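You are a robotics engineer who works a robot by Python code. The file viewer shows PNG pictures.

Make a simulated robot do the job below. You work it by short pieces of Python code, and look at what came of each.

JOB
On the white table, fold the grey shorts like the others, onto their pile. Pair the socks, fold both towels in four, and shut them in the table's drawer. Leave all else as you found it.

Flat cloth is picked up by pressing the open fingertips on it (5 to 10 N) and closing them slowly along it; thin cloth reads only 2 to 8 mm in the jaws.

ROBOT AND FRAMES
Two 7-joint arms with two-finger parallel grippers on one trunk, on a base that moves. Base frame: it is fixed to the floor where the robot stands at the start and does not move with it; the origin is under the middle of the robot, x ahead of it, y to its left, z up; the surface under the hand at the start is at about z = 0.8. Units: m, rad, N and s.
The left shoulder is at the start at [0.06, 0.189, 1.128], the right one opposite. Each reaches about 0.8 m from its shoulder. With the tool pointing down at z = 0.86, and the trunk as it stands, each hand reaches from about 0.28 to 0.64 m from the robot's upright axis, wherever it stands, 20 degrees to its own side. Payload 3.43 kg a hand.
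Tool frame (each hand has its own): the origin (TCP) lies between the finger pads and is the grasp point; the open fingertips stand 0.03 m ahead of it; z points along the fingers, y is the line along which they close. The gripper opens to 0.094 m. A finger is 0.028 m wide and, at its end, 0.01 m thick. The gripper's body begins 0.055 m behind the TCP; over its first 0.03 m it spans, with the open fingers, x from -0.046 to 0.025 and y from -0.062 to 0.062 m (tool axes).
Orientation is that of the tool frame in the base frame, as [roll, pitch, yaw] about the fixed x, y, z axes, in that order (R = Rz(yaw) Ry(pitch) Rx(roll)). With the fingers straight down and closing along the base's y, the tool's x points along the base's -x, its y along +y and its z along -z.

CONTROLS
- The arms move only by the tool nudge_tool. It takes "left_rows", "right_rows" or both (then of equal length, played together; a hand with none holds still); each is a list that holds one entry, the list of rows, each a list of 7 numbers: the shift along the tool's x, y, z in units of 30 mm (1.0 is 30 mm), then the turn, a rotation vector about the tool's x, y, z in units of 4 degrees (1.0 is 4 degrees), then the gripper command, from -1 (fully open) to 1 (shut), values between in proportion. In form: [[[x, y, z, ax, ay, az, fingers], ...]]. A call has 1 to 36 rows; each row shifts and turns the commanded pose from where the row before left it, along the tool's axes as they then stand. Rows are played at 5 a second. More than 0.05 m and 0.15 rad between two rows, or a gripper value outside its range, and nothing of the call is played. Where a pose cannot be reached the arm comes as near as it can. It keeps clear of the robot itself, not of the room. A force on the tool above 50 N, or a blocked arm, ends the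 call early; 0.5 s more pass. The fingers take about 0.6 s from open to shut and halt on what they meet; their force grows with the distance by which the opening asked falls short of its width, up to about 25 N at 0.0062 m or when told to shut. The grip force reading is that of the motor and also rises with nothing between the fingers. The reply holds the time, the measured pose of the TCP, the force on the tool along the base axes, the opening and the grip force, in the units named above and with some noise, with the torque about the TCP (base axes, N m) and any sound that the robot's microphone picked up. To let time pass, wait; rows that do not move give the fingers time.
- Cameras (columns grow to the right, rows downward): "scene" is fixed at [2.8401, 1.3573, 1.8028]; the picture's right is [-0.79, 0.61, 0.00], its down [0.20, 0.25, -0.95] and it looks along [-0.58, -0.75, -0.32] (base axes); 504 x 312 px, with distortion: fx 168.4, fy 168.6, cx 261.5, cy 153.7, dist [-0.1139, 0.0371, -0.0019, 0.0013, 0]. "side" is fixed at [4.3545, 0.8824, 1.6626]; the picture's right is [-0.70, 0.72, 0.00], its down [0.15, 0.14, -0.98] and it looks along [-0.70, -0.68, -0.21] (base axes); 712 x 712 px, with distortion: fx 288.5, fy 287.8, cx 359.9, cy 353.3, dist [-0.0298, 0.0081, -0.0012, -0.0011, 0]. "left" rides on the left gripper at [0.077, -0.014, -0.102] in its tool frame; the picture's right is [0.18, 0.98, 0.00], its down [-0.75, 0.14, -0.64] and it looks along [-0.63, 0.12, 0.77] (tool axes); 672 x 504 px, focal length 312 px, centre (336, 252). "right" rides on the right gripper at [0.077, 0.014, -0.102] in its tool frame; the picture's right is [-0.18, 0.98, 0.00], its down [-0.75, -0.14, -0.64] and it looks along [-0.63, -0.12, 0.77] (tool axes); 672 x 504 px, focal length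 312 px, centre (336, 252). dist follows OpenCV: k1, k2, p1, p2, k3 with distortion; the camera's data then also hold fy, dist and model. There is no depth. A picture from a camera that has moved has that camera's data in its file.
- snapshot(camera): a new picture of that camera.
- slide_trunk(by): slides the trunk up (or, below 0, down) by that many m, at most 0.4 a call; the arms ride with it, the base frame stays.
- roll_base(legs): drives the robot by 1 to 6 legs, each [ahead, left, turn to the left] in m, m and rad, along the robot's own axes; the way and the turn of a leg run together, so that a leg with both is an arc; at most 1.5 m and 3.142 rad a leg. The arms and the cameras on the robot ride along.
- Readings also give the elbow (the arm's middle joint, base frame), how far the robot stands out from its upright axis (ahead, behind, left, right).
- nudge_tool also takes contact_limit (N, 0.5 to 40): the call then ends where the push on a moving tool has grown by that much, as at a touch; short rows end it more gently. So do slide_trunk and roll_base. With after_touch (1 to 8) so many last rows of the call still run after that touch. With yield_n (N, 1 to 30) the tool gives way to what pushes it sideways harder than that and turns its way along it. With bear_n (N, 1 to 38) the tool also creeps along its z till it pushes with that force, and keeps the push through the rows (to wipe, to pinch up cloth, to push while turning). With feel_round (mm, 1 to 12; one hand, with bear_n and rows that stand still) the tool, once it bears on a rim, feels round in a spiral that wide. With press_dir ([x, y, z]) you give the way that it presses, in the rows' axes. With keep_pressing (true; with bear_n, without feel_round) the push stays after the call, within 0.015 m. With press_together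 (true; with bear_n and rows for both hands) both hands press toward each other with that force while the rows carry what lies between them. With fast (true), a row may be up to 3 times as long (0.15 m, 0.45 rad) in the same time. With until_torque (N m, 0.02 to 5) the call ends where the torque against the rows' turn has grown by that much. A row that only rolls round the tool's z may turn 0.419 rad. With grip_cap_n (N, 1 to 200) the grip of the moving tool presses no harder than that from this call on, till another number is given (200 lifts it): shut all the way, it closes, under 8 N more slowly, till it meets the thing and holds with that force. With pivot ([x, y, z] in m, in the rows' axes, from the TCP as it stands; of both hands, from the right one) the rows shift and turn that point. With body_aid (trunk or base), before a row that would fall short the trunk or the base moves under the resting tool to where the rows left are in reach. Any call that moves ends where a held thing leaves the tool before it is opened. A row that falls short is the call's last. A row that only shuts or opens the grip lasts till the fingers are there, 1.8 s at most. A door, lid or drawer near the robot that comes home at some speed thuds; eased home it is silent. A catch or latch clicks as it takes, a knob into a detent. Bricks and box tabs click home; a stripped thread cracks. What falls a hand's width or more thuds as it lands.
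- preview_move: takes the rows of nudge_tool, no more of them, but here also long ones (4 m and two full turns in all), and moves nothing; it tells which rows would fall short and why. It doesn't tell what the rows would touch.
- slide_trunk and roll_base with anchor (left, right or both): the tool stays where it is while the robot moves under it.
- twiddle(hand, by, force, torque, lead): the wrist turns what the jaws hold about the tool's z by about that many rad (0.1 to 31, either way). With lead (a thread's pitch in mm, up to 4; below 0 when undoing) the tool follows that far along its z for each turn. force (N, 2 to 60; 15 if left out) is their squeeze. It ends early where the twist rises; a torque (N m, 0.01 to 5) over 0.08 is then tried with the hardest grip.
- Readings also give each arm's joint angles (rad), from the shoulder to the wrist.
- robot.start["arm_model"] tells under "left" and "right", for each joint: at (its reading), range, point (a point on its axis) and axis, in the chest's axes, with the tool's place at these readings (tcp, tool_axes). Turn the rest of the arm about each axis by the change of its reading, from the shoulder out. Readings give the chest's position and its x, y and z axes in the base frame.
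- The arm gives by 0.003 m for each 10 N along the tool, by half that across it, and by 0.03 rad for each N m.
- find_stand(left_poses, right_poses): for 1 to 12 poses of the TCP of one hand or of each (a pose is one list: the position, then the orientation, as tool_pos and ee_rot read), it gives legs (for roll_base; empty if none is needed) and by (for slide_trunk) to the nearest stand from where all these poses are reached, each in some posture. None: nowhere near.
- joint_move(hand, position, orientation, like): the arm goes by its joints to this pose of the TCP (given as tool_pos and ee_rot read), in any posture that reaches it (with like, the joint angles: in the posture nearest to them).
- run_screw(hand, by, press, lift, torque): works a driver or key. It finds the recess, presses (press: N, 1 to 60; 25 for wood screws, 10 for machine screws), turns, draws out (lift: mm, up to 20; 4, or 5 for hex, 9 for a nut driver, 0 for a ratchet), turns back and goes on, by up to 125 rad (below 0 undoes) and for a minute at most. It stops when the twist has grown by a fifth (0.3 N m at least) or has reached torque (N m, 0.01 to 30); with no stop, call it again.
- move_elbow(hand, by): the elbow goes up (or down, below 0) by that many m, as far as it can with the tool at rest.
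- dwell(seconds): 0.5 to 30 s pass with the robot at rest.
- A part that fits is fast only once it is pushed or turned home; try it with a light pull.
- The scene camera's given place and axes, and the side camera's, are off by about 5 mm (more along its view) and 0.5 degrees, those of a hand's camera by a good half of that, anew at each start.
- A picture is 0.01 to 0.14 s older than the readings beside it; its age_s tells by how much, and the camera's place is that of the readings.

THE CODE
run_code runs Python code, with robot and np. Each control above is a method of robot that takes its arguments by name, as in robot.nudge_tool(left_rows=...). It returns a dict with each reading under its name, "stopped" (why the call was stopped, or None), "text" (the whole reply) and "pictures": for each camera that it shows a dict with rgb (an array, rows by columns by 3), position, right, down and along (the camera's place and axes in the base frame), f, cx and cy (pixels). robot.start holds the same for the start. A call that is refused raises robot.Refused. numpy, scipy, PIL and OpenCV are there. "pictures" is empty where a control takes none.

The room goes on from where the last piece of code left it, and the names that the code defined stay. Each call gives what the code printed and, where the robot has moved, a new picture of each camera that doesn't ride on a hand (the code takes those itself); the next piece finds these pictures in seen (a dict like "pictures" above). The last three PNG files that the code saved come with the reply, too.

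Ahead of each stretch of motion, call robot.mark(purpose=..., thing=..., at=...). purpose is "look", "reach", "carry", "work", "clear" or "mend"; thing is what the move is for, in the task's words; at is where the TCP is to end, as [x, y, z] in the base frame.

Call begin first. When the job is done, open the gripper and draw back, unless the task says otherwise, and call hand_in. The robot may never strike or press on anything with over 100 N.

Request:
begin()

```text
The code runs in /workdir/runs/start0.
t: 0.0
left_tool_pos: [0.3904, 0.4042, 0.8529]
left_ee_rot: [3.138, 0.002, 3.137]
left_ft_force: [0.0, 0.0, 0.0]
left_ft_torque: [0.0, 0.0, 0.0]
left_opening: 0.094
left_gripper_force: 0.1
left_joint angles: [0.576, 0.684, 0.391, 1.676, -0.005, 0.386, -0.578]
left_elbow: [0.2752, 0.3291, 1.2959]
right_tool_pos: [0.3484, 0.0274, 0.9126]
right_ee_rot: [3.138, 0.003, -3.137]
right_ft_force: [0.0, 0.0, 0.0]
right_ft_torque: [0.0, 0.0, 0.0]
right_opening: 0.094
right_gripper_force: 0.2
right_joint angles: [-0.642, 0.452, 0.401, 1.852, 0.003, 0.428, 0.635]
right_elbow: [0.2301, -0.062, 1.3491]
trunk travel left (down, up): [-0.7, 0.29]
robot x, y, heading: [-0.0002, -0.0031, -0.007]
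stands out: [0.44, 0.23, 0.46, 0.28]
chest position: [0.0017, 0.0016, 1.128]
chest axes: [[1.0, 0.0, -0.0015], [0.0, 1.0, -0.0014], [0.0015, 0.0014, 1.0]]
at 0 s; pictures: scene, side
```

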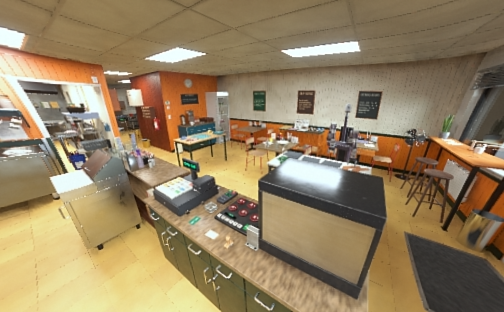

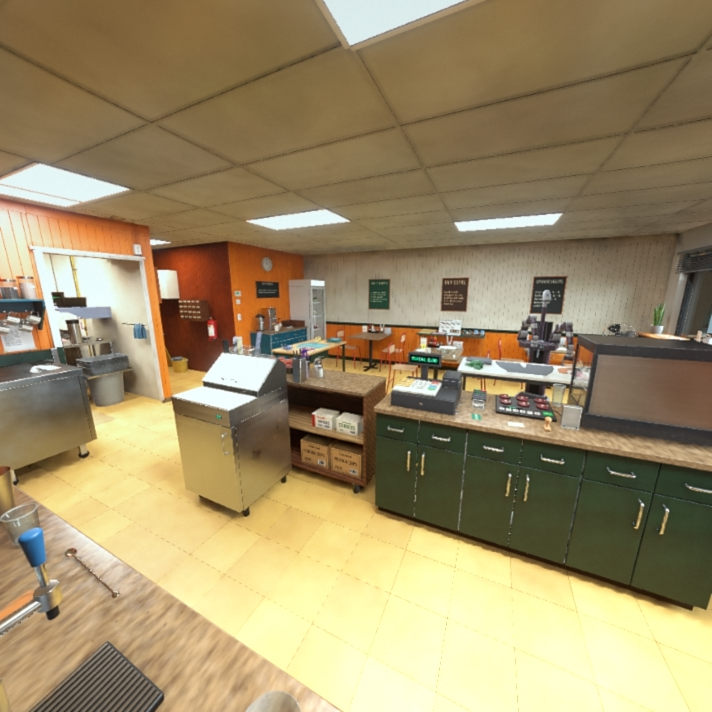

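```python
from PIL import Image
import cv2
print(robot.start.keys())
for c in ['left','right']:
    r=robot.snapshot(camera=c)
    p=r['pictures'][c]
    Image.fromarray(p['rgb']).save(f'{c}.png')
    print({k:v for k,v in p.items() if k!='rgb'})
s=robot.start['pictures']['side']['rgb']
a=cv2.resize(s[280:440,420:620],None,fx=5,fy=5,interpolation=cv2.INTER_CUBIC)
s=robot.start['pictures']['scene']['rgb']
b=cv2.resize(s[95:195,250:400],None,fx=1000/150,fy=1000/150,interpolation=cv2.INTER_CUBIC)
Image.fromarray(np.vstack([a,b])).save('z.png')
print(robot.start['arm_model'])
print(r['text'])
```

```text
dict_keys(['stopped', 'text', 't', 'left_tool_pos', 'left_ee_rot', 'left_ft_force', 'left_ft_torque', 'left_opening', 'left_gripper_force', 'left_joint angles', 'left_elbow', 'right_tool_pos', 'right_ee_rot', 'right_ft_force', 'right_ft_torque', 'right_opening', 'right_gripper_force', 'right_joint angles', 'right_elbow', 'trunk travel left (down, up)', 'robot x, y, heading', 'stands out', 'chest position', 'chest axes', 'pictures', 'arm_model'])
{'position': array([0.3122, 0.3906, 0.9555]), 'right': array([-0.178 ,  0.984 ,  0.0017]), 'down': array([0.7533, 0.1352, 0.6437]), 'along': array([ 0.6332,  0.1158, -0.7653]), 'f': 311.9, 'cx': 336.0, 'cy': 252.0, 'age_s': 0.104}
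{'position': array([0.2704, 0.0419, 1.0138]), 'right': array([0.1803, 0.9836, 0.0032]), 'down': array([ 0.7522, -0.1401,  0.6439]), 'along': array([ 0.6337, -0.1137, -0.7651]), 'f': 311.9, 'cx': 336.0, 'cy': 252.0, 'age_s': 0.1}
{'left': {'at': [0.57648, 0.68434, 0.39148, 1.67499, -0.00454, 0.38537, -0.5777], 'range': [[-2.25147, 2.25147], [-0.31416, 2.70526], [-0.45379, 1.65806], [0.03491, 2.56563], [-2.86234, 2.86234], [-2.00713, 0.95993], [-3.00197, 3.00197]], 'point': [[0.0584, 0.1874, -0.0993], [0.0583, 0.1873, 0.0007], [0.1423, 0.2418, 0.124], [0.2731, 0.3269, 0.1692], [0.3278, 0.3624, 0.1025], [0.3868, 0.4008, -0.0674], [0.3871, 0.4012, -0.1374]], 'axis': [[-0.0015, -0.0014, 1.0], [-0.545, 0.8384, 0.0003], [-0.545, 0.8384, 0.0003], [-0.545, 0.8384, 0.0003], [-0.3207, -0.2089, 0.9239], [-0.5415, 0.8407, 0.002], [-0.0051, -0.0057, 1.0]], 'slides': [False, False, False, False, False, False, False], 'tcp': [0.3878, 0.402, -0.2724], 'tool_axes': [[-1.0, 0.0055, -0.0051], [0.0055, 1.0, 0.0057], [0.0051, 0.0057, -1.0]]}, 'right': {'at': [-0.64228, 0.45256, 0.40212, 1.85179, 0.00279, 0.4283, 0.63513], 'range': [[-2.25147, 2.25147], [-0.31416, 2.70526], [-0.45379, 1.65806], [0.03491, 2.56563], [-2.86234, 2.86234], [-2.00713, 0.95993], [-3.00197, 3.00197]], 'point': [[0.0584, -0.1902, -0.0998], [0.0583, -0.1904, 0.0002], [0.1137, -0.149, 0.1431], [0.2277, -0.0637, 0.2215], [0.2822, -0.0229, 0.1578], [0.3445, 0.0237, -0.0089], [0.3449, 0.0242, -0.0789]], 'axis': [[0.0015, 0.0014, -1.0], [-0.599, 0.8008, 0.0002], [-0.599, 0.8008, 0.0002], [-0.599, 0.8008, 0.0002], [0.3388, 0.2537, -0.906], [-0.597, 0.8023, 0.0014], [0.0061, 0.0063, -1.0]], 'slides': [False, False, False, False, False, False, False], 'tcp': [0.3458, 0.025, -0.2139], 'tool_axes': [[-1.0, -0.0046, -0.0062], [-0.0046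, 1.0, 0.0062], [0.0061, 0.0063, -1.0]]}}
taken
at 0 s; pictures: left.png, right.png, z.png
```

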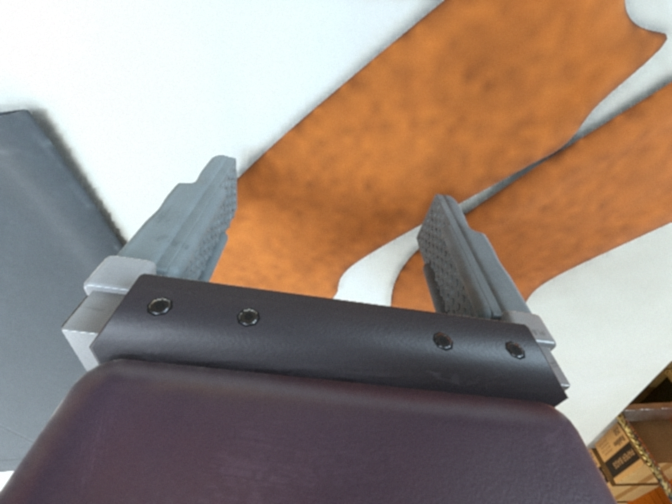

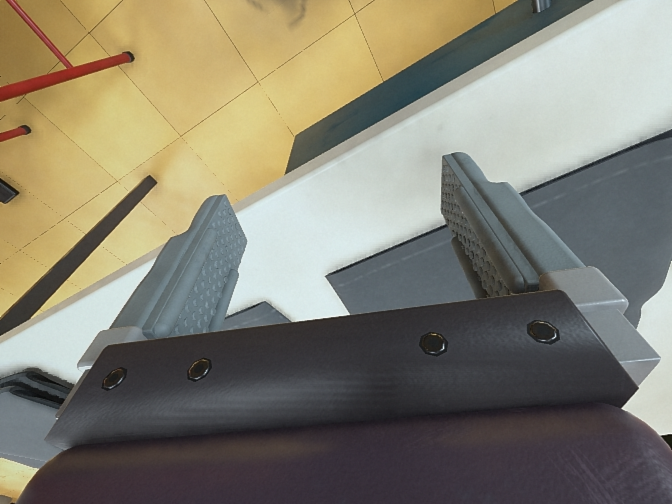

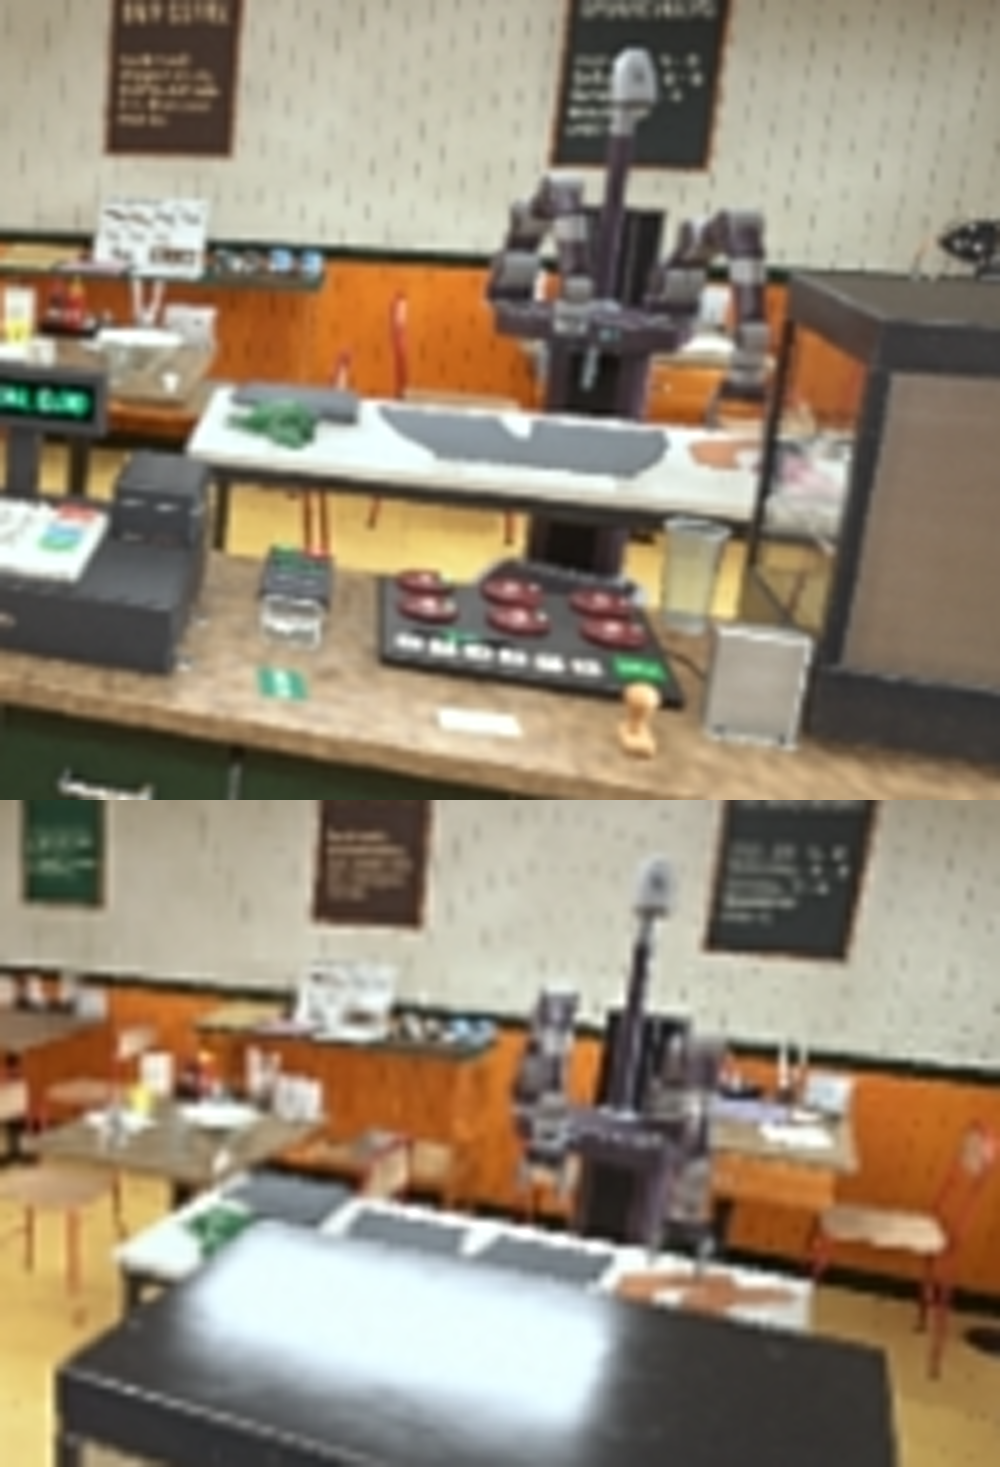

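```python
from scipy.spatial.transform import Rotation as Ro
import pickle
def proj(p,P):
    P=np.asarray(P,float); d=P-np.array(p['position'])
    x=d@np.array(p['right']); y=d@np.array(p['down']); z=d@np.array(p['along'])
    x=x/z;y=y/z
    if 'dist' in p:
        k1,k2,p1,p2,k3=p['dist']; r2=x*x+y*y; k=1+k1*r2+k2*r2*r2+k3*r2**3
        x,y=x*k+2*p1*x*y+p2*(r2+2*x*x), y*k+p1*(r2+2*y*y)+2*p2*x*y
    u=p['f']*x+p['cx']; v=p.get('fy',p['f'])*y+p['cy']
    u=np.where(z>0.01,u,-1e4)
    return np.stack([u,v],-1)
def ray(p,u,v):
    if 'dist' in p:
        K=np.array([[p['f'],0,p['cx']],[0,p.get('fy',p['f']),p['cy']],[0,0,1]])
        x,y=cv2.undistortPoints(np.array([[[u,v]]],float),K,np.array(p['dist'],float))[0,0]
    else:
        x=(u-p['cx'])/p['f']; y=(v-p['cy'])/p['f']
    d=np.array(p['right'])*x+np.array(p['down'])*y+np.array(p['along'])
    return d/np.linalg.norm(d)
def bp(p,u,v,z=0.8):
    d=ray(p,u,v); o=np.array(p['position']); return o+d*(z-o[2])/d[2]
def tri(obs):
    A=np.zeros((3,3));b=np.zeros(3)
    for p,u,v in obs:
        d=ray(p,u,v);M=np.eye(3)-np.outer(d,d);A+=M;b+=M@np.array(p['position'])
    X=np.linalg.solve(A,b)
    return X,[np.round(proj(p,X)-[u,v],1) for p,u,v in obs]
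def ortho(p,xr=(0.15,1.0),yr=(-1.1,0.9),z=0.8,res=0.002,grid=0.1):
    xs=np.arange(xr[1],xr[0],-res); ys=np.arange(yr[1],yr[0],-res)
    X,Y=np.meshgrid(xs,ys,indexing='ij')
    uv=proj(p,np.stack([X,Y,np.full_like(X,z)],-1)).astype(np.float32)
    im=cv2.remap(p['rgb'],uv[...,0],uv[...,1],cv2.INTER_CUBIC)
    if grid: im=drawgrid(im,xr,yr,res,grid)
    return im
def drawgrid(im,xr,yr,res,grid):
    im=im.copy(); ov=im.copy()
    for x in np.arange(np.ceil(xr[0]/grid-1e-6)*grid,xr[1]+1e-6,grid):
        r=int(round((xr[1]-x)/res)); cv2.line(ov,(0,r),(im.shape[1],r),(255,0,0),1)
    for y in np.arange(np.ceil(yr[0]/grid-1e-6)*grid,yr[1]+1e-6,grid):
        c=int(round((yr[1]-y)/res)); cv2.line(ov,(c,0),(c,im.shape[0]),(255,0,0),1)
    im=cv2.addWeighted(im,0.7,ov,0.3,0)
    for x in np.arange(np.ceil(xr[0]/grid-1e-6)*grid,xr[1]+1e-6,grid):
        r=int(round((xr[1]-x)/res)); cv2.putText(im,f'{x:.2f}',(2,r-2),0,0.4,(255,0,0),1)
    for y in np.arange(np.ceil(yr[0]/grid-1e-6)*grid,yr[1]+1e-6,grid):
        c=int(round((yr[1]-y)/res)); cv2.putText(im,f'{y:.2f}',(c+2,12),0,0.4,(255,0,0),1)
    return im
def save(im,n): Image.fromarray(im).save(n+'.png')
PICS={}
def snap(c,name=None):
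    p=robot.snapshot(camera=c)['pictures'][c]
    if name: PICS[name]=p
    return p
print({k:v for k,v in robot.start['pictures']['side'].items() if k!='rgb'})
L0=snap('left','L0');R0=snap('right','R0')
def avg(c,n=8):
    ps=[snap(c) for i in range(n)]
    p=dict(ps[0]); p['rgb']=np.mean([q['rgb'].astype(float) for q in ps],0).astype(np.uint8); return p
S0=avg('side');C0=avg('scene')
save(np.vstack([ortho(S0),ortho(C0)]),'o1')
save(np.vstack([ortho(L0),ortho(R0)]),'o2')
```

```text
{'position': array([4.3545, 0.8824, 1.6626]), 'right': array([-0.6955,  0.7185,  0.    ]), 'down': array([ 0.149 ,  0.1442, -0.9783]), 'along': array([-0.7029, -0.6804, -0.2074]), 'f': 288.5, 'cx': 359.9, 'cy': 353.3, 'fy': 287.8, 'dist': array([-0.0298,  0.0081, -0.0012, -0.0011,  0.    ]), 'model': 'radial', 'age_s': 0.091}
at 0 s; pictures: o1.png, o2.png
```

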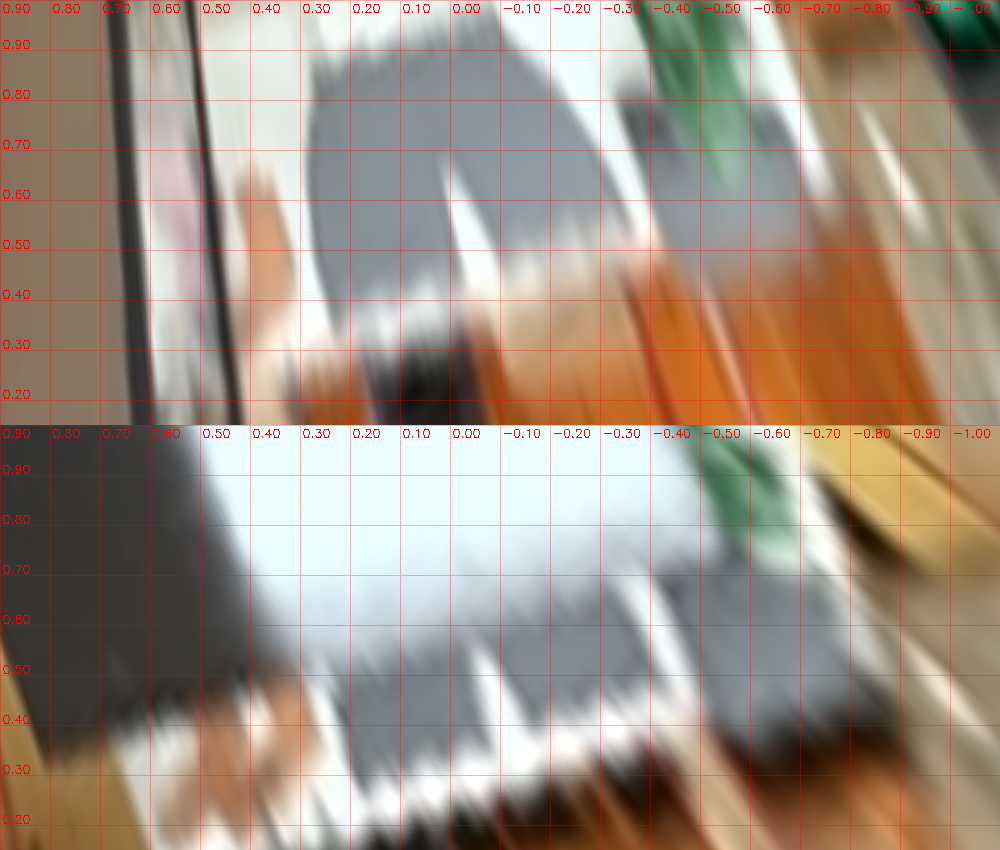

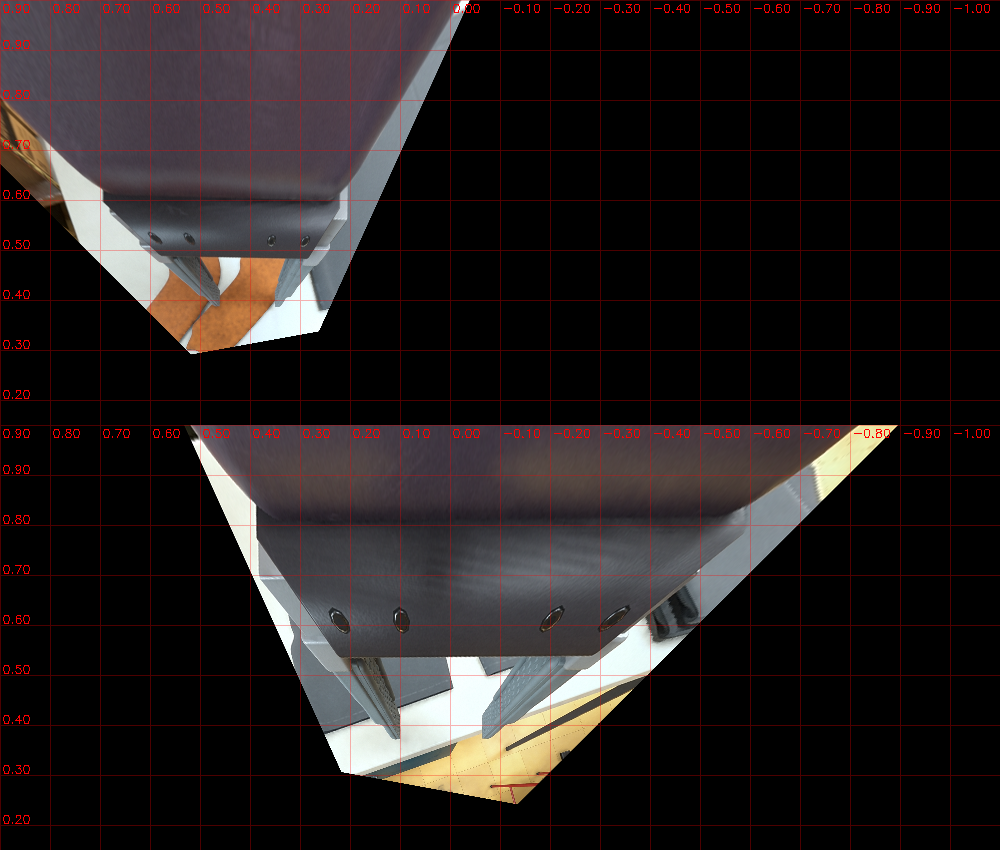

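```python
from scipy.spatial.transform import Slerp
from scipy.interpolate import PchipInterpolator, CubicSpline
ST=dict(robot.start)
GRIP={'left':-1.0,'right':-1.0}
def upd(r,show=True):
    global ST
    for k,v in r.items():
        if k not in('pictures',): ST[k]=v
    if show: brief(r)
    return r
def brief(r):
    print('t',r.get('t'),'stopped:',r.get('stopped'))
    for h in('left','right'):
        if h+'_tool_pos' in r:
            print(' ',h,np.round(r[h+'_tool_pos'],4),np.round(r[h+'_ee_rot'],3),'F',np.round(r[h+'_ft_force'],1),'open',r[h+'_opening'],'gf',r[h+'_gripper_force'])
def pose(h): return np.array(ST[h+'_tool_pos'],float),Ro.from_euler('xyz',ST[h+'_ee_rot'])
def Rdown(yaw_deg=0,pitch_deg=0,roll_deg=0):
    # yaw: heading of the camera's look (tool -x); pitch>0 tilts the fingers forward (along heading); roll>0 tilts fingers to the left of heading
    R0=Ro.from_matrix(np.array([[-1,0,0],[0,1,0],[0,0,-1]]).T)
    return Ro.from_euler('z',yaw_deg,degrees=True)*Ro.from_euler('x',roll_deg,degrees=True)*Ro.from_euler('y',-pitch_deg,degrees=True)*R0
def g_of(w): return float(np.clip(1-2*w/0.094,-1,1))
def to_rows(p0,R0,Ps,Rs,Gs):
    rows=[];p=p0;R=R0
    for P,Q,g in zip(Ps,Rs,Gs):
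        d=R.inv().apply(P-p)/0.03; a=(R.inv()*Q).as_rotvec()/np.radians(4)
        rows.append([float(x) for x in d]+[float(x) for x in a]+[float(np.clip(g,-1,1))]); p=P;R=Q
    return rows
def path(h,wps,n=None,v=0.04,w=0.125,ease=True,start=None):
    # wps: list of (pos,R or None,grip or None); smooth curve through them
    p0,R0=pose(h) if start is None else start
    P=[p0];R=[R0];G=[GRIP[h]]
    for q in wps:
        P.append(np.array(q[0],float)); R.append(q[1] if len(q)>1 and q[1] is not None else R[-1]); G.append(q[2] if len(q)>2 and q[2] is not None else G[-1])
    P=np.array(P)
    seg=[max(np.linalg.norm(P[i+1]-P[i])/v,(R[i].inv()*R[i+1]).magnitude()/w,0.3) for i in range(len(P)-1)]
    s=np.concatenate([[0],np.cumsum(seg)])
    f=PchipInterpolator(s,P) if len(P)>2 else (lambda t:P[0]+np.outer(t/s[-1],P[1]-P[0]))
    sl=Slerp(s,Ro.concatenate(R))
    N=n or int(np.ceil(s[-1]))+(1 if ease else 0)
    while True:
        wt=np.ones(N)
        if ease and N>=3: wt[0]=wt[-1]=0.5
        t=np.minimum(np.cumsum(wt)/wt.sum()*s[-1],s[-1])
        Ps=f(t);Rs=sl(t);Gs=np.interp(t,s,G)
        rows=to_rows(p0,R0,Ps,[Rs[i] for i in range(N)],Gs)
        A=np.array(rows)
        if n or (np.linalg.norm(A[:,:3],axis=1).max()*0.03<0.049 and np.linalg.norm(A[:,3:6],axis=1).max()*np.radians(4)<0.148): return rows
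        N+=1
def plan(left=None,right=None,**kw):
    d={}
    if left: d['left']=path('left',left,**kw)
    if right: d['right']=path('right',right,**kw)
    if left and right:
        N=max(len(d['left']),len(d['right'])); kw2=dict(kw);kw2['n']=N
        d={'left':path('left',left,**kw2),'right':path('right',right,**kw2)}
    return d
def prev(d):
    r=robot.preview_move(**{h+'_rows':[d[h]] for h in d}); print(len(list(d.values())[0]),'rows;',r['text']); return r
def play(d,show=True,**kw):
    N=len(list(d.values())[0]); r=None
    for i in range(0,N,36):
        r=robot.nudge_tool(**{h+'_rows':[d[h][i:i+36]] for h in d},**kw)
        for h in d: GRIP[h]=d[h][i:i+36][-1][6]
        upd(r,False)
        if r['stopped']: break
    if show: brief(r)
    return r
print(Rdown(0).as_euler('xyz'),Rdown(19,10).as_matrix().round(2))
for z in (1.1,1.2,1.3):
    d=plan(left=[([0.33,0.42,z],Rdown(19))],right=[([0.43,-0.12,z],Rdown(10))]); prev(d)
```

```text
[3.14159265 0.         3.14159265] [[-0.93 -0.33  0.16]
 [-0.32  0.95  0.06]
 [-0.17  0.   -0.98]]
8 rows; left hand would fall short: row 8 (row 8: joint 6 at its end (1 is at the shoulder); short by 0.004 m and 0.0 rad; the last pose is in reach with the trunk moved by 0.05 m; with body_aid the robot looks for a place from which the rows are in reach)
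right hand would fall short: row 8 (row 8: joint 6 at its end (1 is at the shoulder); short by 0.014 m and 0.017 rad; the last pose is in reach with the trunk moved by 0.05 m; with body_aid the robot looks for a place from which the rows are in reach)
10 rows; left hand would fall short: row 7, 8, 9, 10 (row 7: joint 6 at its end (1 is at the shoulder); short by 0.011 m and 0.017 rad; the last pose is in reach with the trunk moved by 0.15 m; with body_aid the robot looks for a place from which the rows are in reach)
right hand would fall short: row 7, 8, 9, 10 (row 7: joint 6 at its end (1 is at the shoulder); short by 0.029 m and 0.017 rad; the last pose is in reach with the trunk moved by 0.15 m; with body_aid the robot looks for a place from which the rows are in reach)
13 rows; left hand would fall short: row 7, 8, 9, 10, 11, 12, 13 (row 7: joint 6 at its end (1 is at the shoulder); short by 0.005 m and 0.0 rad; the last pose is in reach with the trunk moved by 0.25 m; with body_aid the robot looks for a place from which the rows are in reach)
right hand would fall short: row 7, 8, 9, 10, 11, 12, 13 (row 7: joint 6 at its end (1 is at the shoulder); short by 0.028 m and 0.017 rad; the last pose is in reach with the trunk moved by 0.25 m; with body_aid the robot looks for a place from which the rows are in reach)
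at 0 s; pictures: scene, side
```

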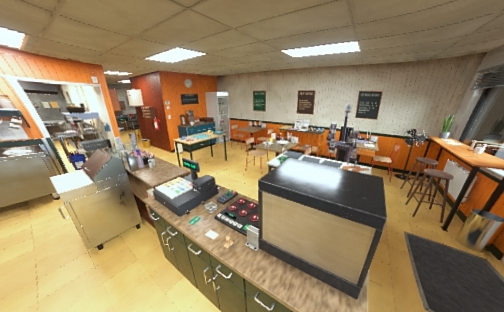

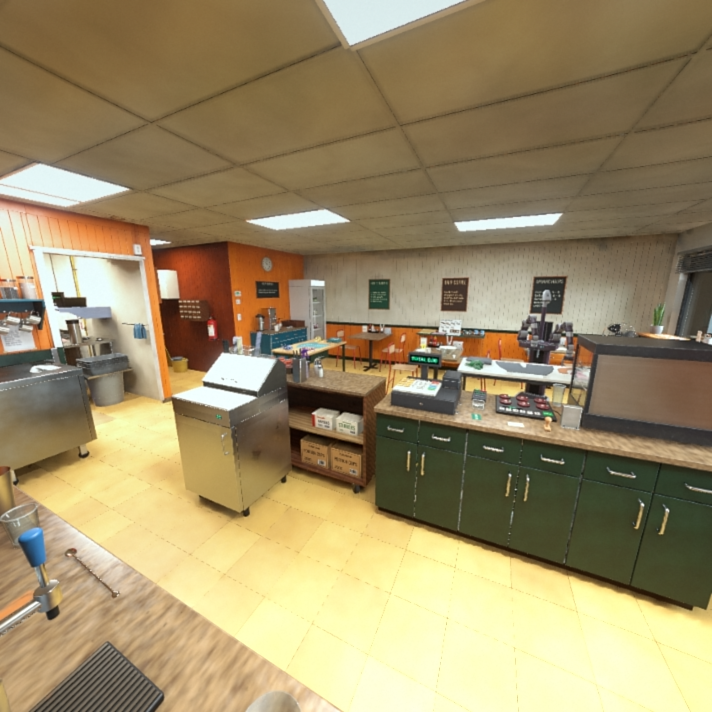

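```python
robot.mark(purpose='look',thing='the white table',at=[0.39,0.40,1.13])
r=upd(robot.slide_trunk(by=0.28)); print(r['text'])
L1=snap('left','L1');R1=snap('right','R1')
save(L1['rgb'][::-1,::-1].copy(),'a');save(R1['rgb'][::-1,::-1].copy(),'b')
save(np.vstack([ortho(L1,xr=(0.1,1.2)),ortho(R1,xr=(0.1,1.2))]),'c')
```

```text
t 4.0 stopped: None
  left [0.3912 0.4047 1.1321] [3.14  0.    3.137] F [0.  0.1 0.1] open 0.094 gf 0.0
  right [0.3492 0.0275 1.1922] [ 3.138e+00  2.000e-03 -3.137e+00] F [ 0.  -0.1 -0.2] open 0.094 gf 0.1
t: 4.0
left_tool_pos: [0.3912, 0.4047, 1.1321]
left_ee_rot: [3.14, 0.0, 3.137]
left_ft_force: [0.0, 0.1, 0.1]
left_ft_torque: [-0.01, -0.01, -0.01]
left_opening: 0.094
left_gripper_force: 0.0
left_joint angles: [0.576, 0.689, 0.384, 1.677, -0.003, 0.387, -0.578]
left_elbow: [0.276, 0.329, 1.575]
right_tool_pos: [0.3492, 0.0275, 1.1922]
right_ee_rot: [3.138, 0.002, -3.137]
right_ft_force: [0.0, -0.1, -0.2]
right_ft_torque: [0.01, 0.0, 0.0]
right_opening: 0.094
right_gripper_force: 0.1
right_joint angles: [-0.641, 0.456, 0.394, 1.857, 0.003, 0.429, 0.634]
right_elbow: [0.23, -0.062, 1.6289]
trunk travel left (down, up): [-0.98, 0.01]
robot x, y, heading: [-0.0002, -0.0031, -0.007]
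stands out: [0.44, 0.23, 0.47, 0.28]
chest position: [0.0024, 0.0021, 1.4071]
chest axes: [[1.0, 0.0, -0.0017], [0.0, 1.0, -0.0015], [0.0017, 0.0015, 1.0]]
at 4 s; pictures: scene, side, a.png, b.png, c.png
```

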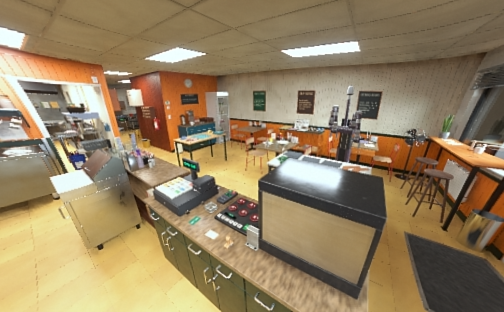

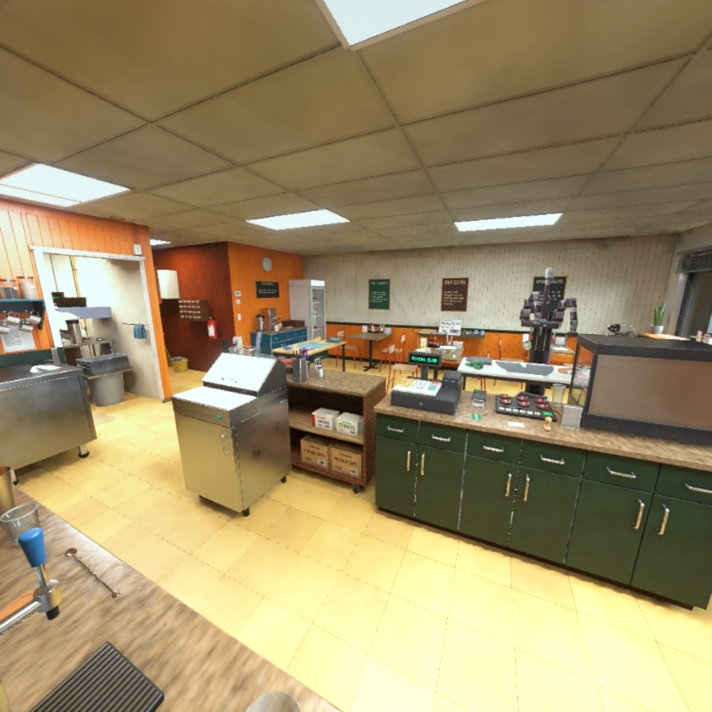

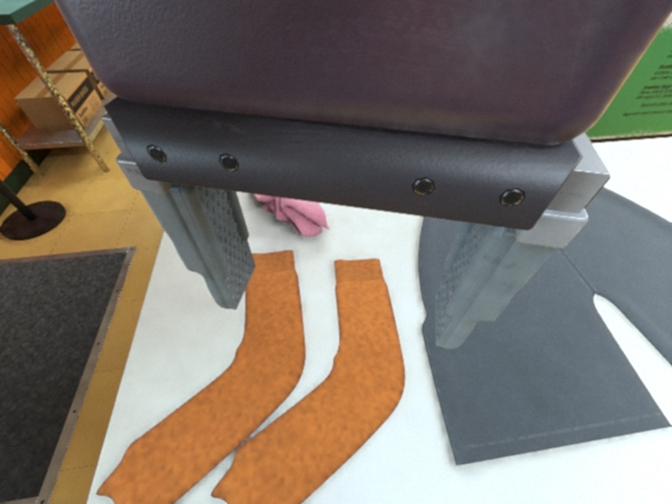

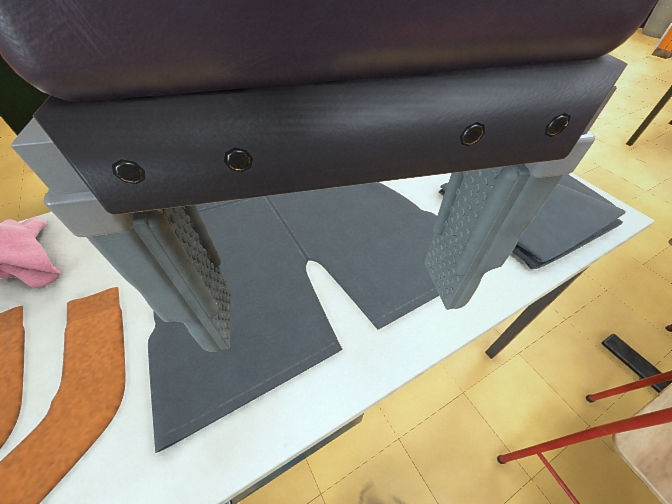

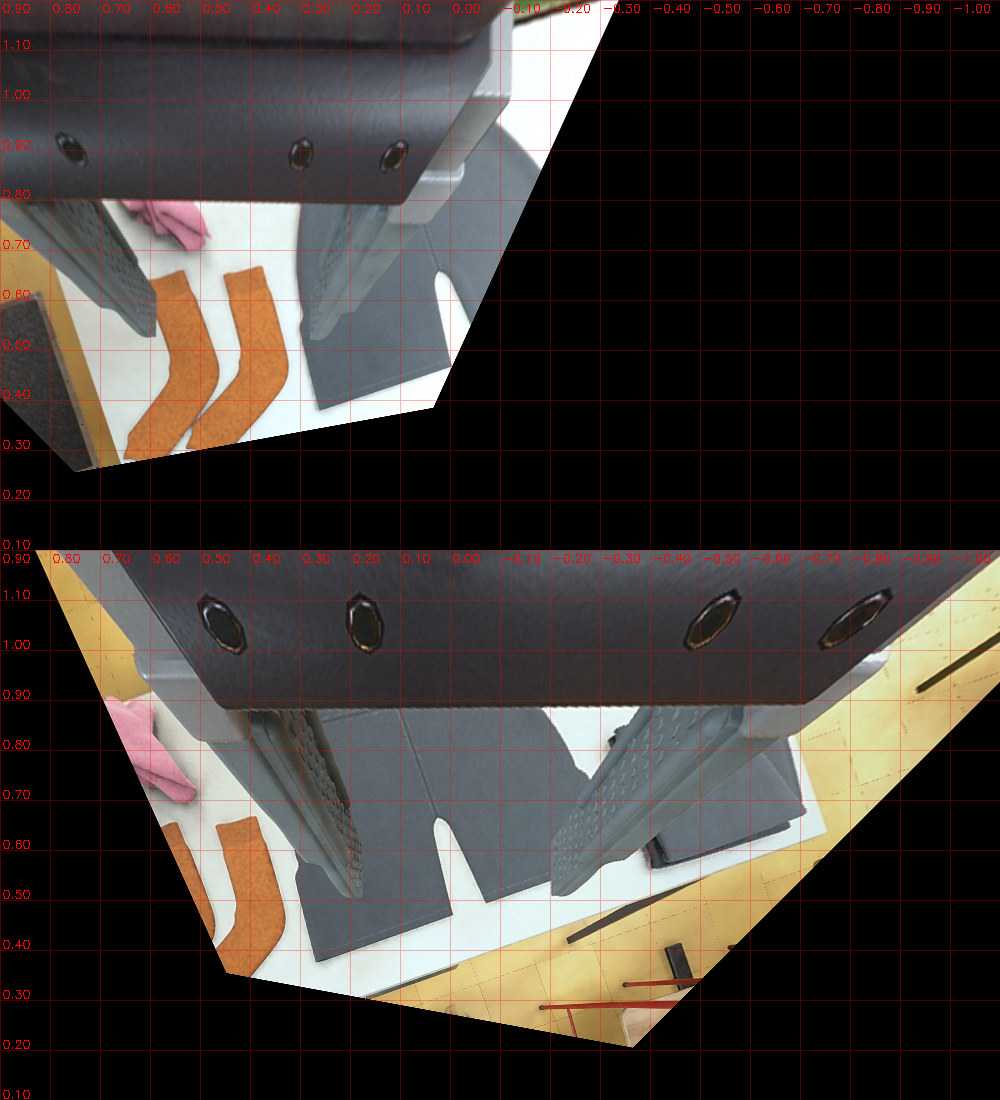

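```python
def bpr(p,u,v,z=0.8): return bp(p,671-u,503-v,z)
def fl(p): return p['rgb'][::-1,::-1].copy()
for q in [(500,459),(590,398),(490,355),(606,340)]: print(q,bpr(R1,*q,0).round(3))
print(tri([(R0,327,275),(R1,671-342,503-349)]))
print(tri([(L1,671-456,503-464),(R1,671-156,503-452)]))
d=plan(left=[([0.50,0.36,1.30],Rdown(20,8))],right=[([0.52,-0.33,1.30],Rdown(-5,8))]); prev(d)
```

```text
(500, 459) [ 0.31  -0.544  0.   ]
(590, 398) [ 0.429 -0.988  0.   ]
(490, 355) [ 0.656 -0.692  0.   ]
(606, 340) [ 0.627 -1.221  0.   ]
(array([ 0.46980569, -0.00365886,  0.80432596]), [array([-1.2, -0. ]), array([0.7, 0. ])])
(array([0.37703828, 0.26428573, 0.80833906]), [array([ 0.2, -2.3]), array([-0.3,  2. ])])
12 rows; every row is in reach
at 4 s; pictures: scene, side
```

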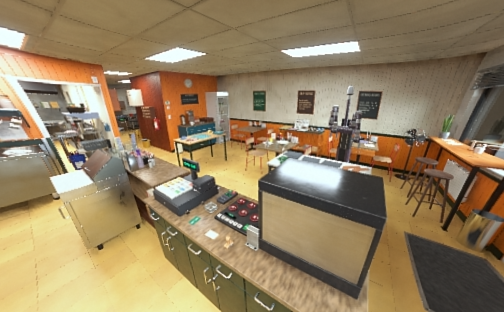

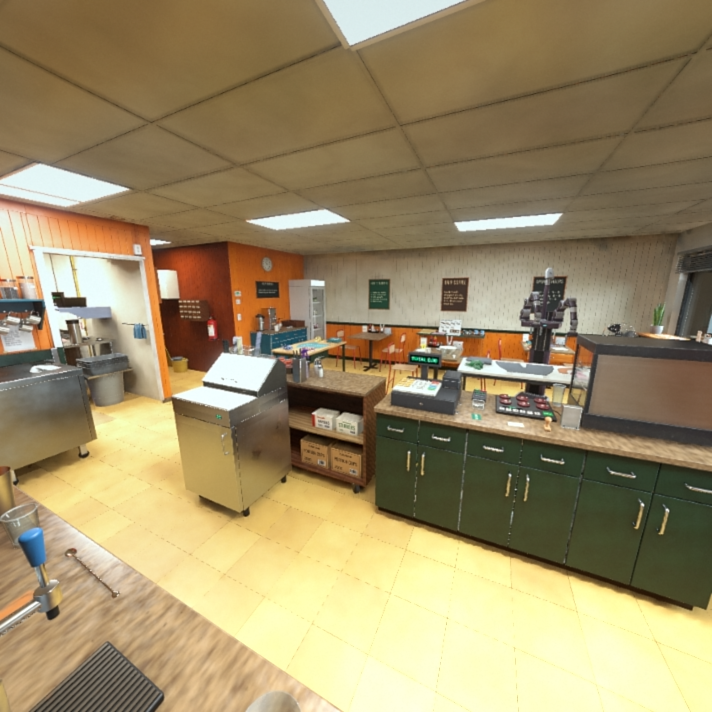

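```python
robot.mark(purpose='look',thing='the pile, the shorts and the towels',at=[0.52,-0.33,1.30])
r=play(d)
L2=snap('left','L2');R2=snap('right','R2')
save(cv2.resize(fl(L2),None,fx=1.5,fy=1.5,interpolation=cv2.INTER_CUBIC),'a');save(cv2.resize(fl(R2),None,fx=1.5,fy=1.5,interpolation=cv2.INTER_CUBIC),'b')
save(np.vstack([ortho(L2,xr=(0.3,1.4)),ortho(R2,xr=(0.3,1.4))]),'c')
```

```text
t 7.5 stopped: None
  left [0.4976 0.3583 1.3026] [ 3.138  0.145 -2.8  ] F [ 0.2  0.4 -0.3] open 0.094 gf 0.0
  right [ 0.5186 -0.3314  1.3005] [3.138 0.139 3.051] F [-0.1  0.2 -0.3] open 0.094 gf 0.1
at 8 s; pictures: scene, side, a.png, b.png, c.png
```

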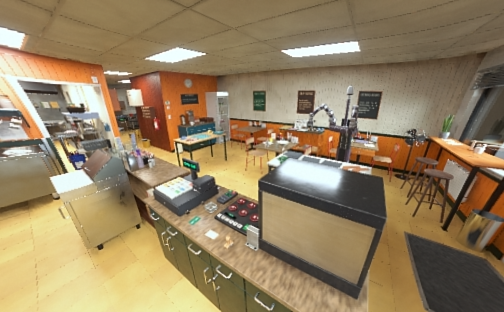

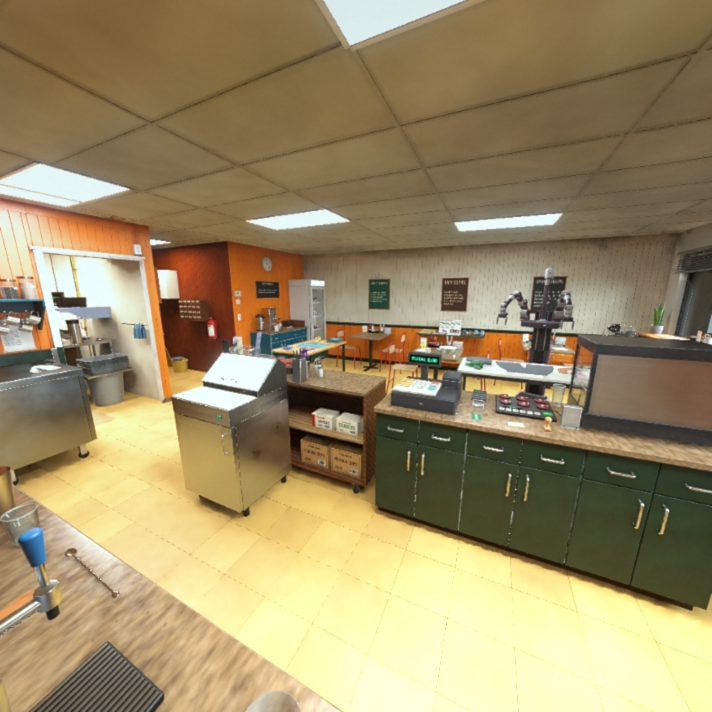

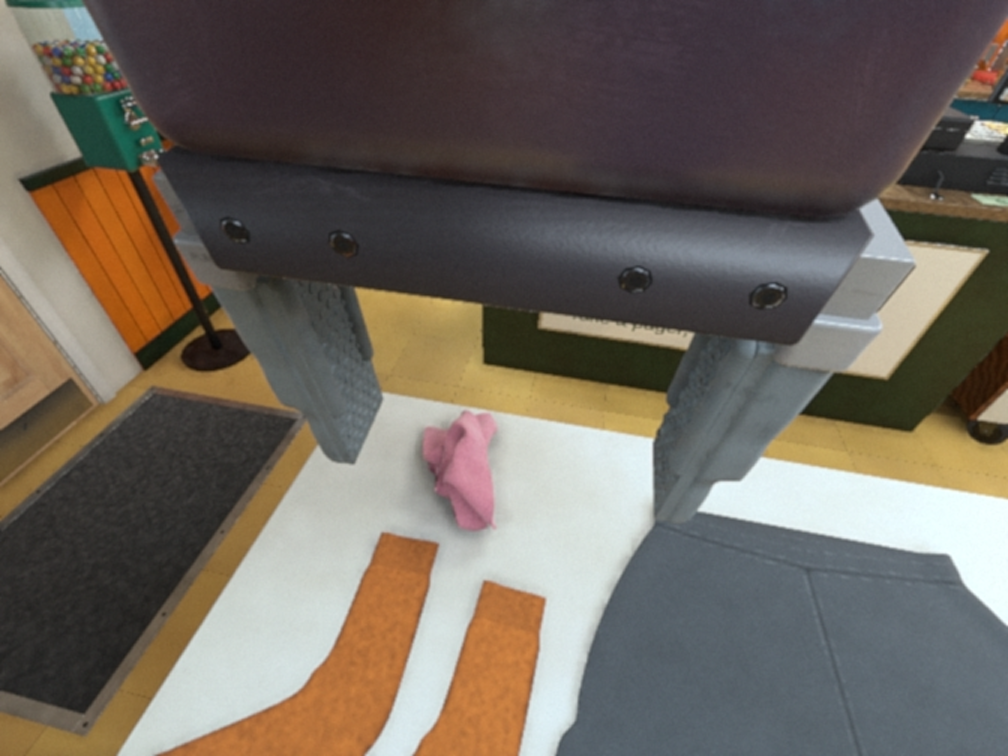

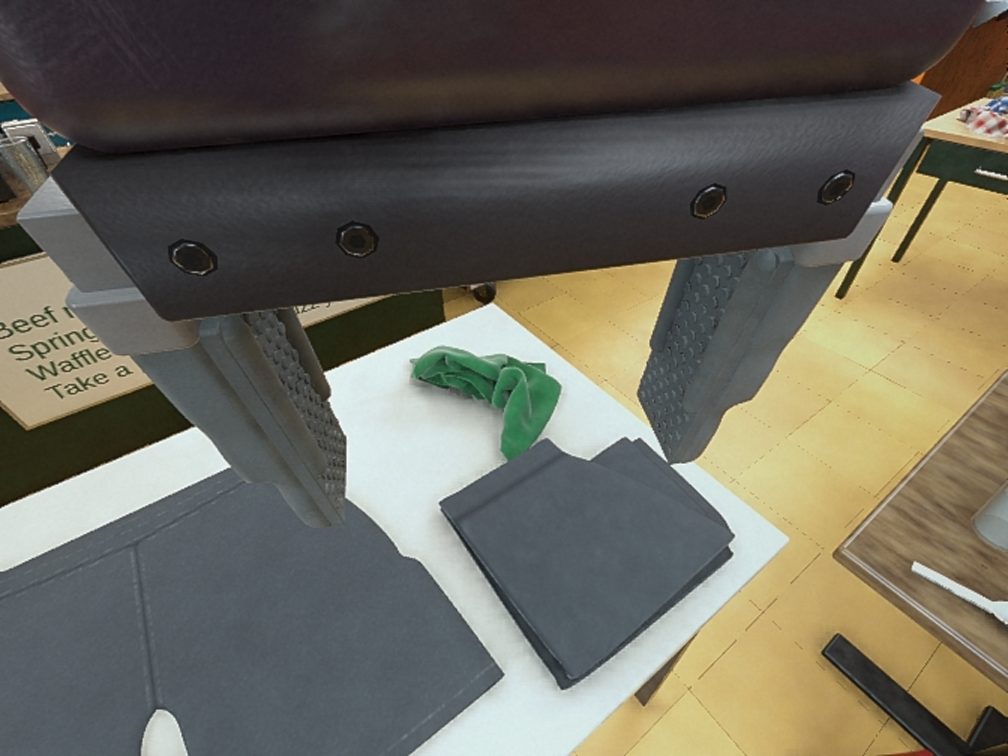

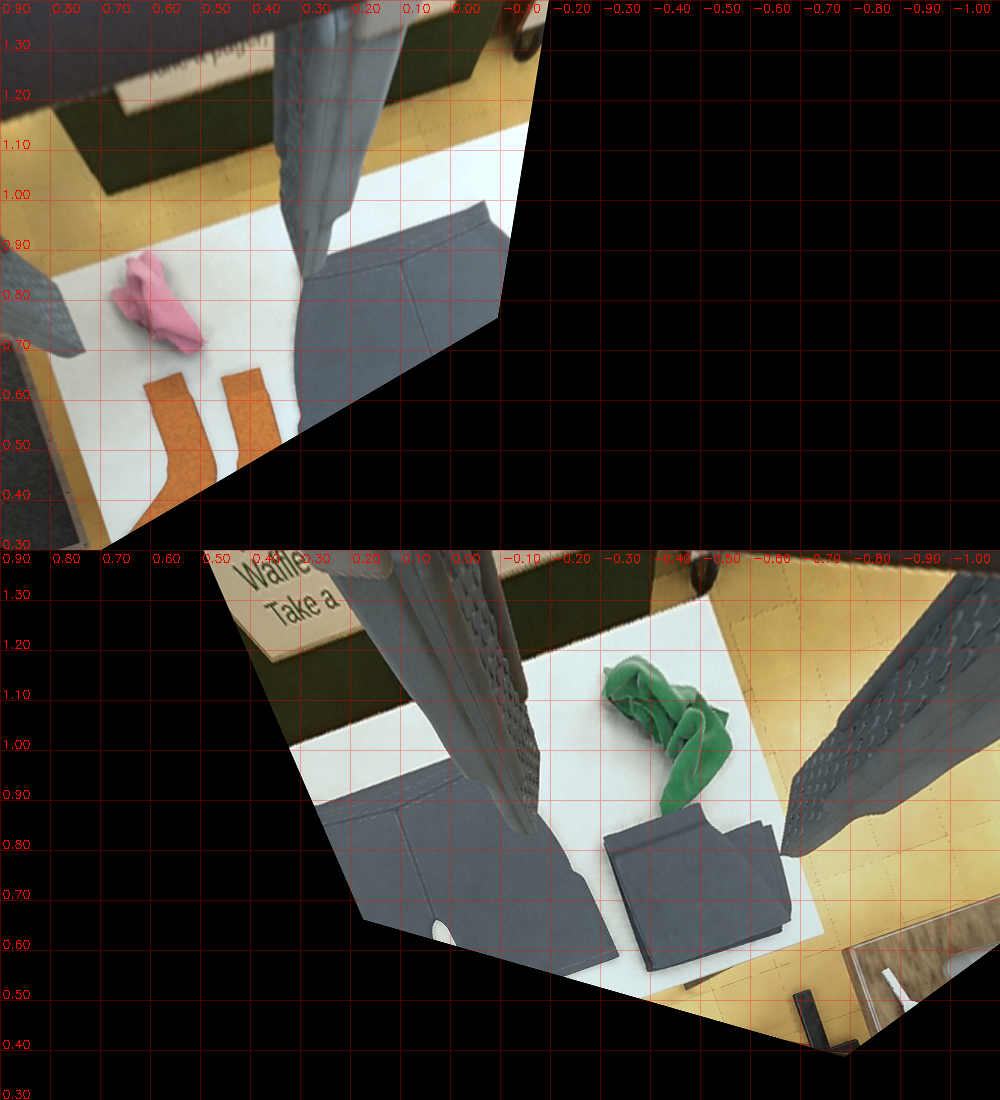

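```python
def b15(p,u,v,z=0.8): return bpr(p,(u+0.5)/1.5-0.5,(v+0.5)/1.5-0.5,z)
a=b15(R2,790,541);b=b15(R2,492,303);c=bpr(R1,232,497);e=b15(L2,400,395);f=b15(L2,1000,495)
print(a,b,c,e,f)
for P,Q in((a,c),(b,e),(b,a),(f,e)): print(np.degrees(np.arctan2(*(Q-P)[[1,0]])),np.linalg.norm(Q-P))
TH=19.0
RT=Ro.from_euler('z',TH,degrees=True)
def T2B(P): return RT.apply(np.asarray(P,float))
def B2T(P): return RT.inv().apply(np.asarray(P,float))
def pT(p):
    q=dict(p)
    for k in('position','right','down','along'): q[k]=B2T(p[k])
    return q
def gmask(p,hand):
    # rough mask of the gripper with open fingers
    m=np.full((504,672),255,np.uint8)
    if hand=='left':
        pts=[[0,504],[0,470],[85,370],[58,330],[82,280],[120,245],[175,180],[215,150],[242,158],[240,215],[218,278],[425,305],[412,235],[432,190],[455,192],[490,232],[530,310],[548,320],[572,385],[565,410],[620,504]]
    else:
        pts=[[0,504],[0,490],[45,440],[72,365],[100,325],[165,235],[212,190],[232,195],[252,240],[228,325],[465,290],[438,225],[438,150],[470,148],[515,182],[565,262],[605,265],[632,305],[665,360],[630,405],[672,450],[672,504]]
    cv2.fillPoly(m,[np.array(pts,np.int32)],0); return m
def mosaic(lst,xr=(0.25,1.15),yr=(-1.0,0.62),z=0.8,res=0.0015,grid=0.1):
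    out=None
    for p,h in lst:
        q=pT(p); im=ortho(q,xr,yr,z,res,0); q=dict(q); q['rgb']=gmask(p,h); m=ortho(q,xr,yr,z,res,0)>200
        if out is None: out=np.zeros_like(im)
        out[m]=im[m]
    return drawgrid(out,xr,yr,res,grid) if grid else out
save(mosaic([(R0,'right'),(L1,'left'),(R1,'right'),(L2,'left'),(R2,'right')]),'a')
def gam(im,g=0.6): return (255*(im/255.)**g).astype(np.uint8)
def stretch(im,lo,hi): return np.clip((im.astype(float)-lo)/(hi-lo)*255,0,255).astype(np.uint8)
R2a=avg('right')
save(stretch(cv2.resize(fl(R2a)[270:480,270:520],None,fx=4,fy=4,interpolation=cv2.INTER_CUBIC),20,140),'b')
save(stretch(cv2.resize(fl(R1)[160:290,490:660],None,fx=6,fy=6,interpolation=cv2.INTER_CUBIC),20,160),'c')
```

```text
[ 0.63217265 -0.74575506  0.8       ] [ 1.30755397 -0.51343898  0.8       ] [0.30961044 0.16637432 0.8       ] [0.85481807 0.76671508 0.8       ] [ 1.15988738 -0.148868    0.8       ]
109.47545129845369 0.9674845671160867
109.47651528781864 1.3578527969963397
-161.01792779634408 0.714220338199684
108.42790556232745 0.9650697647642758
at 8 s; pictures: a.png, b.png, c.png
```

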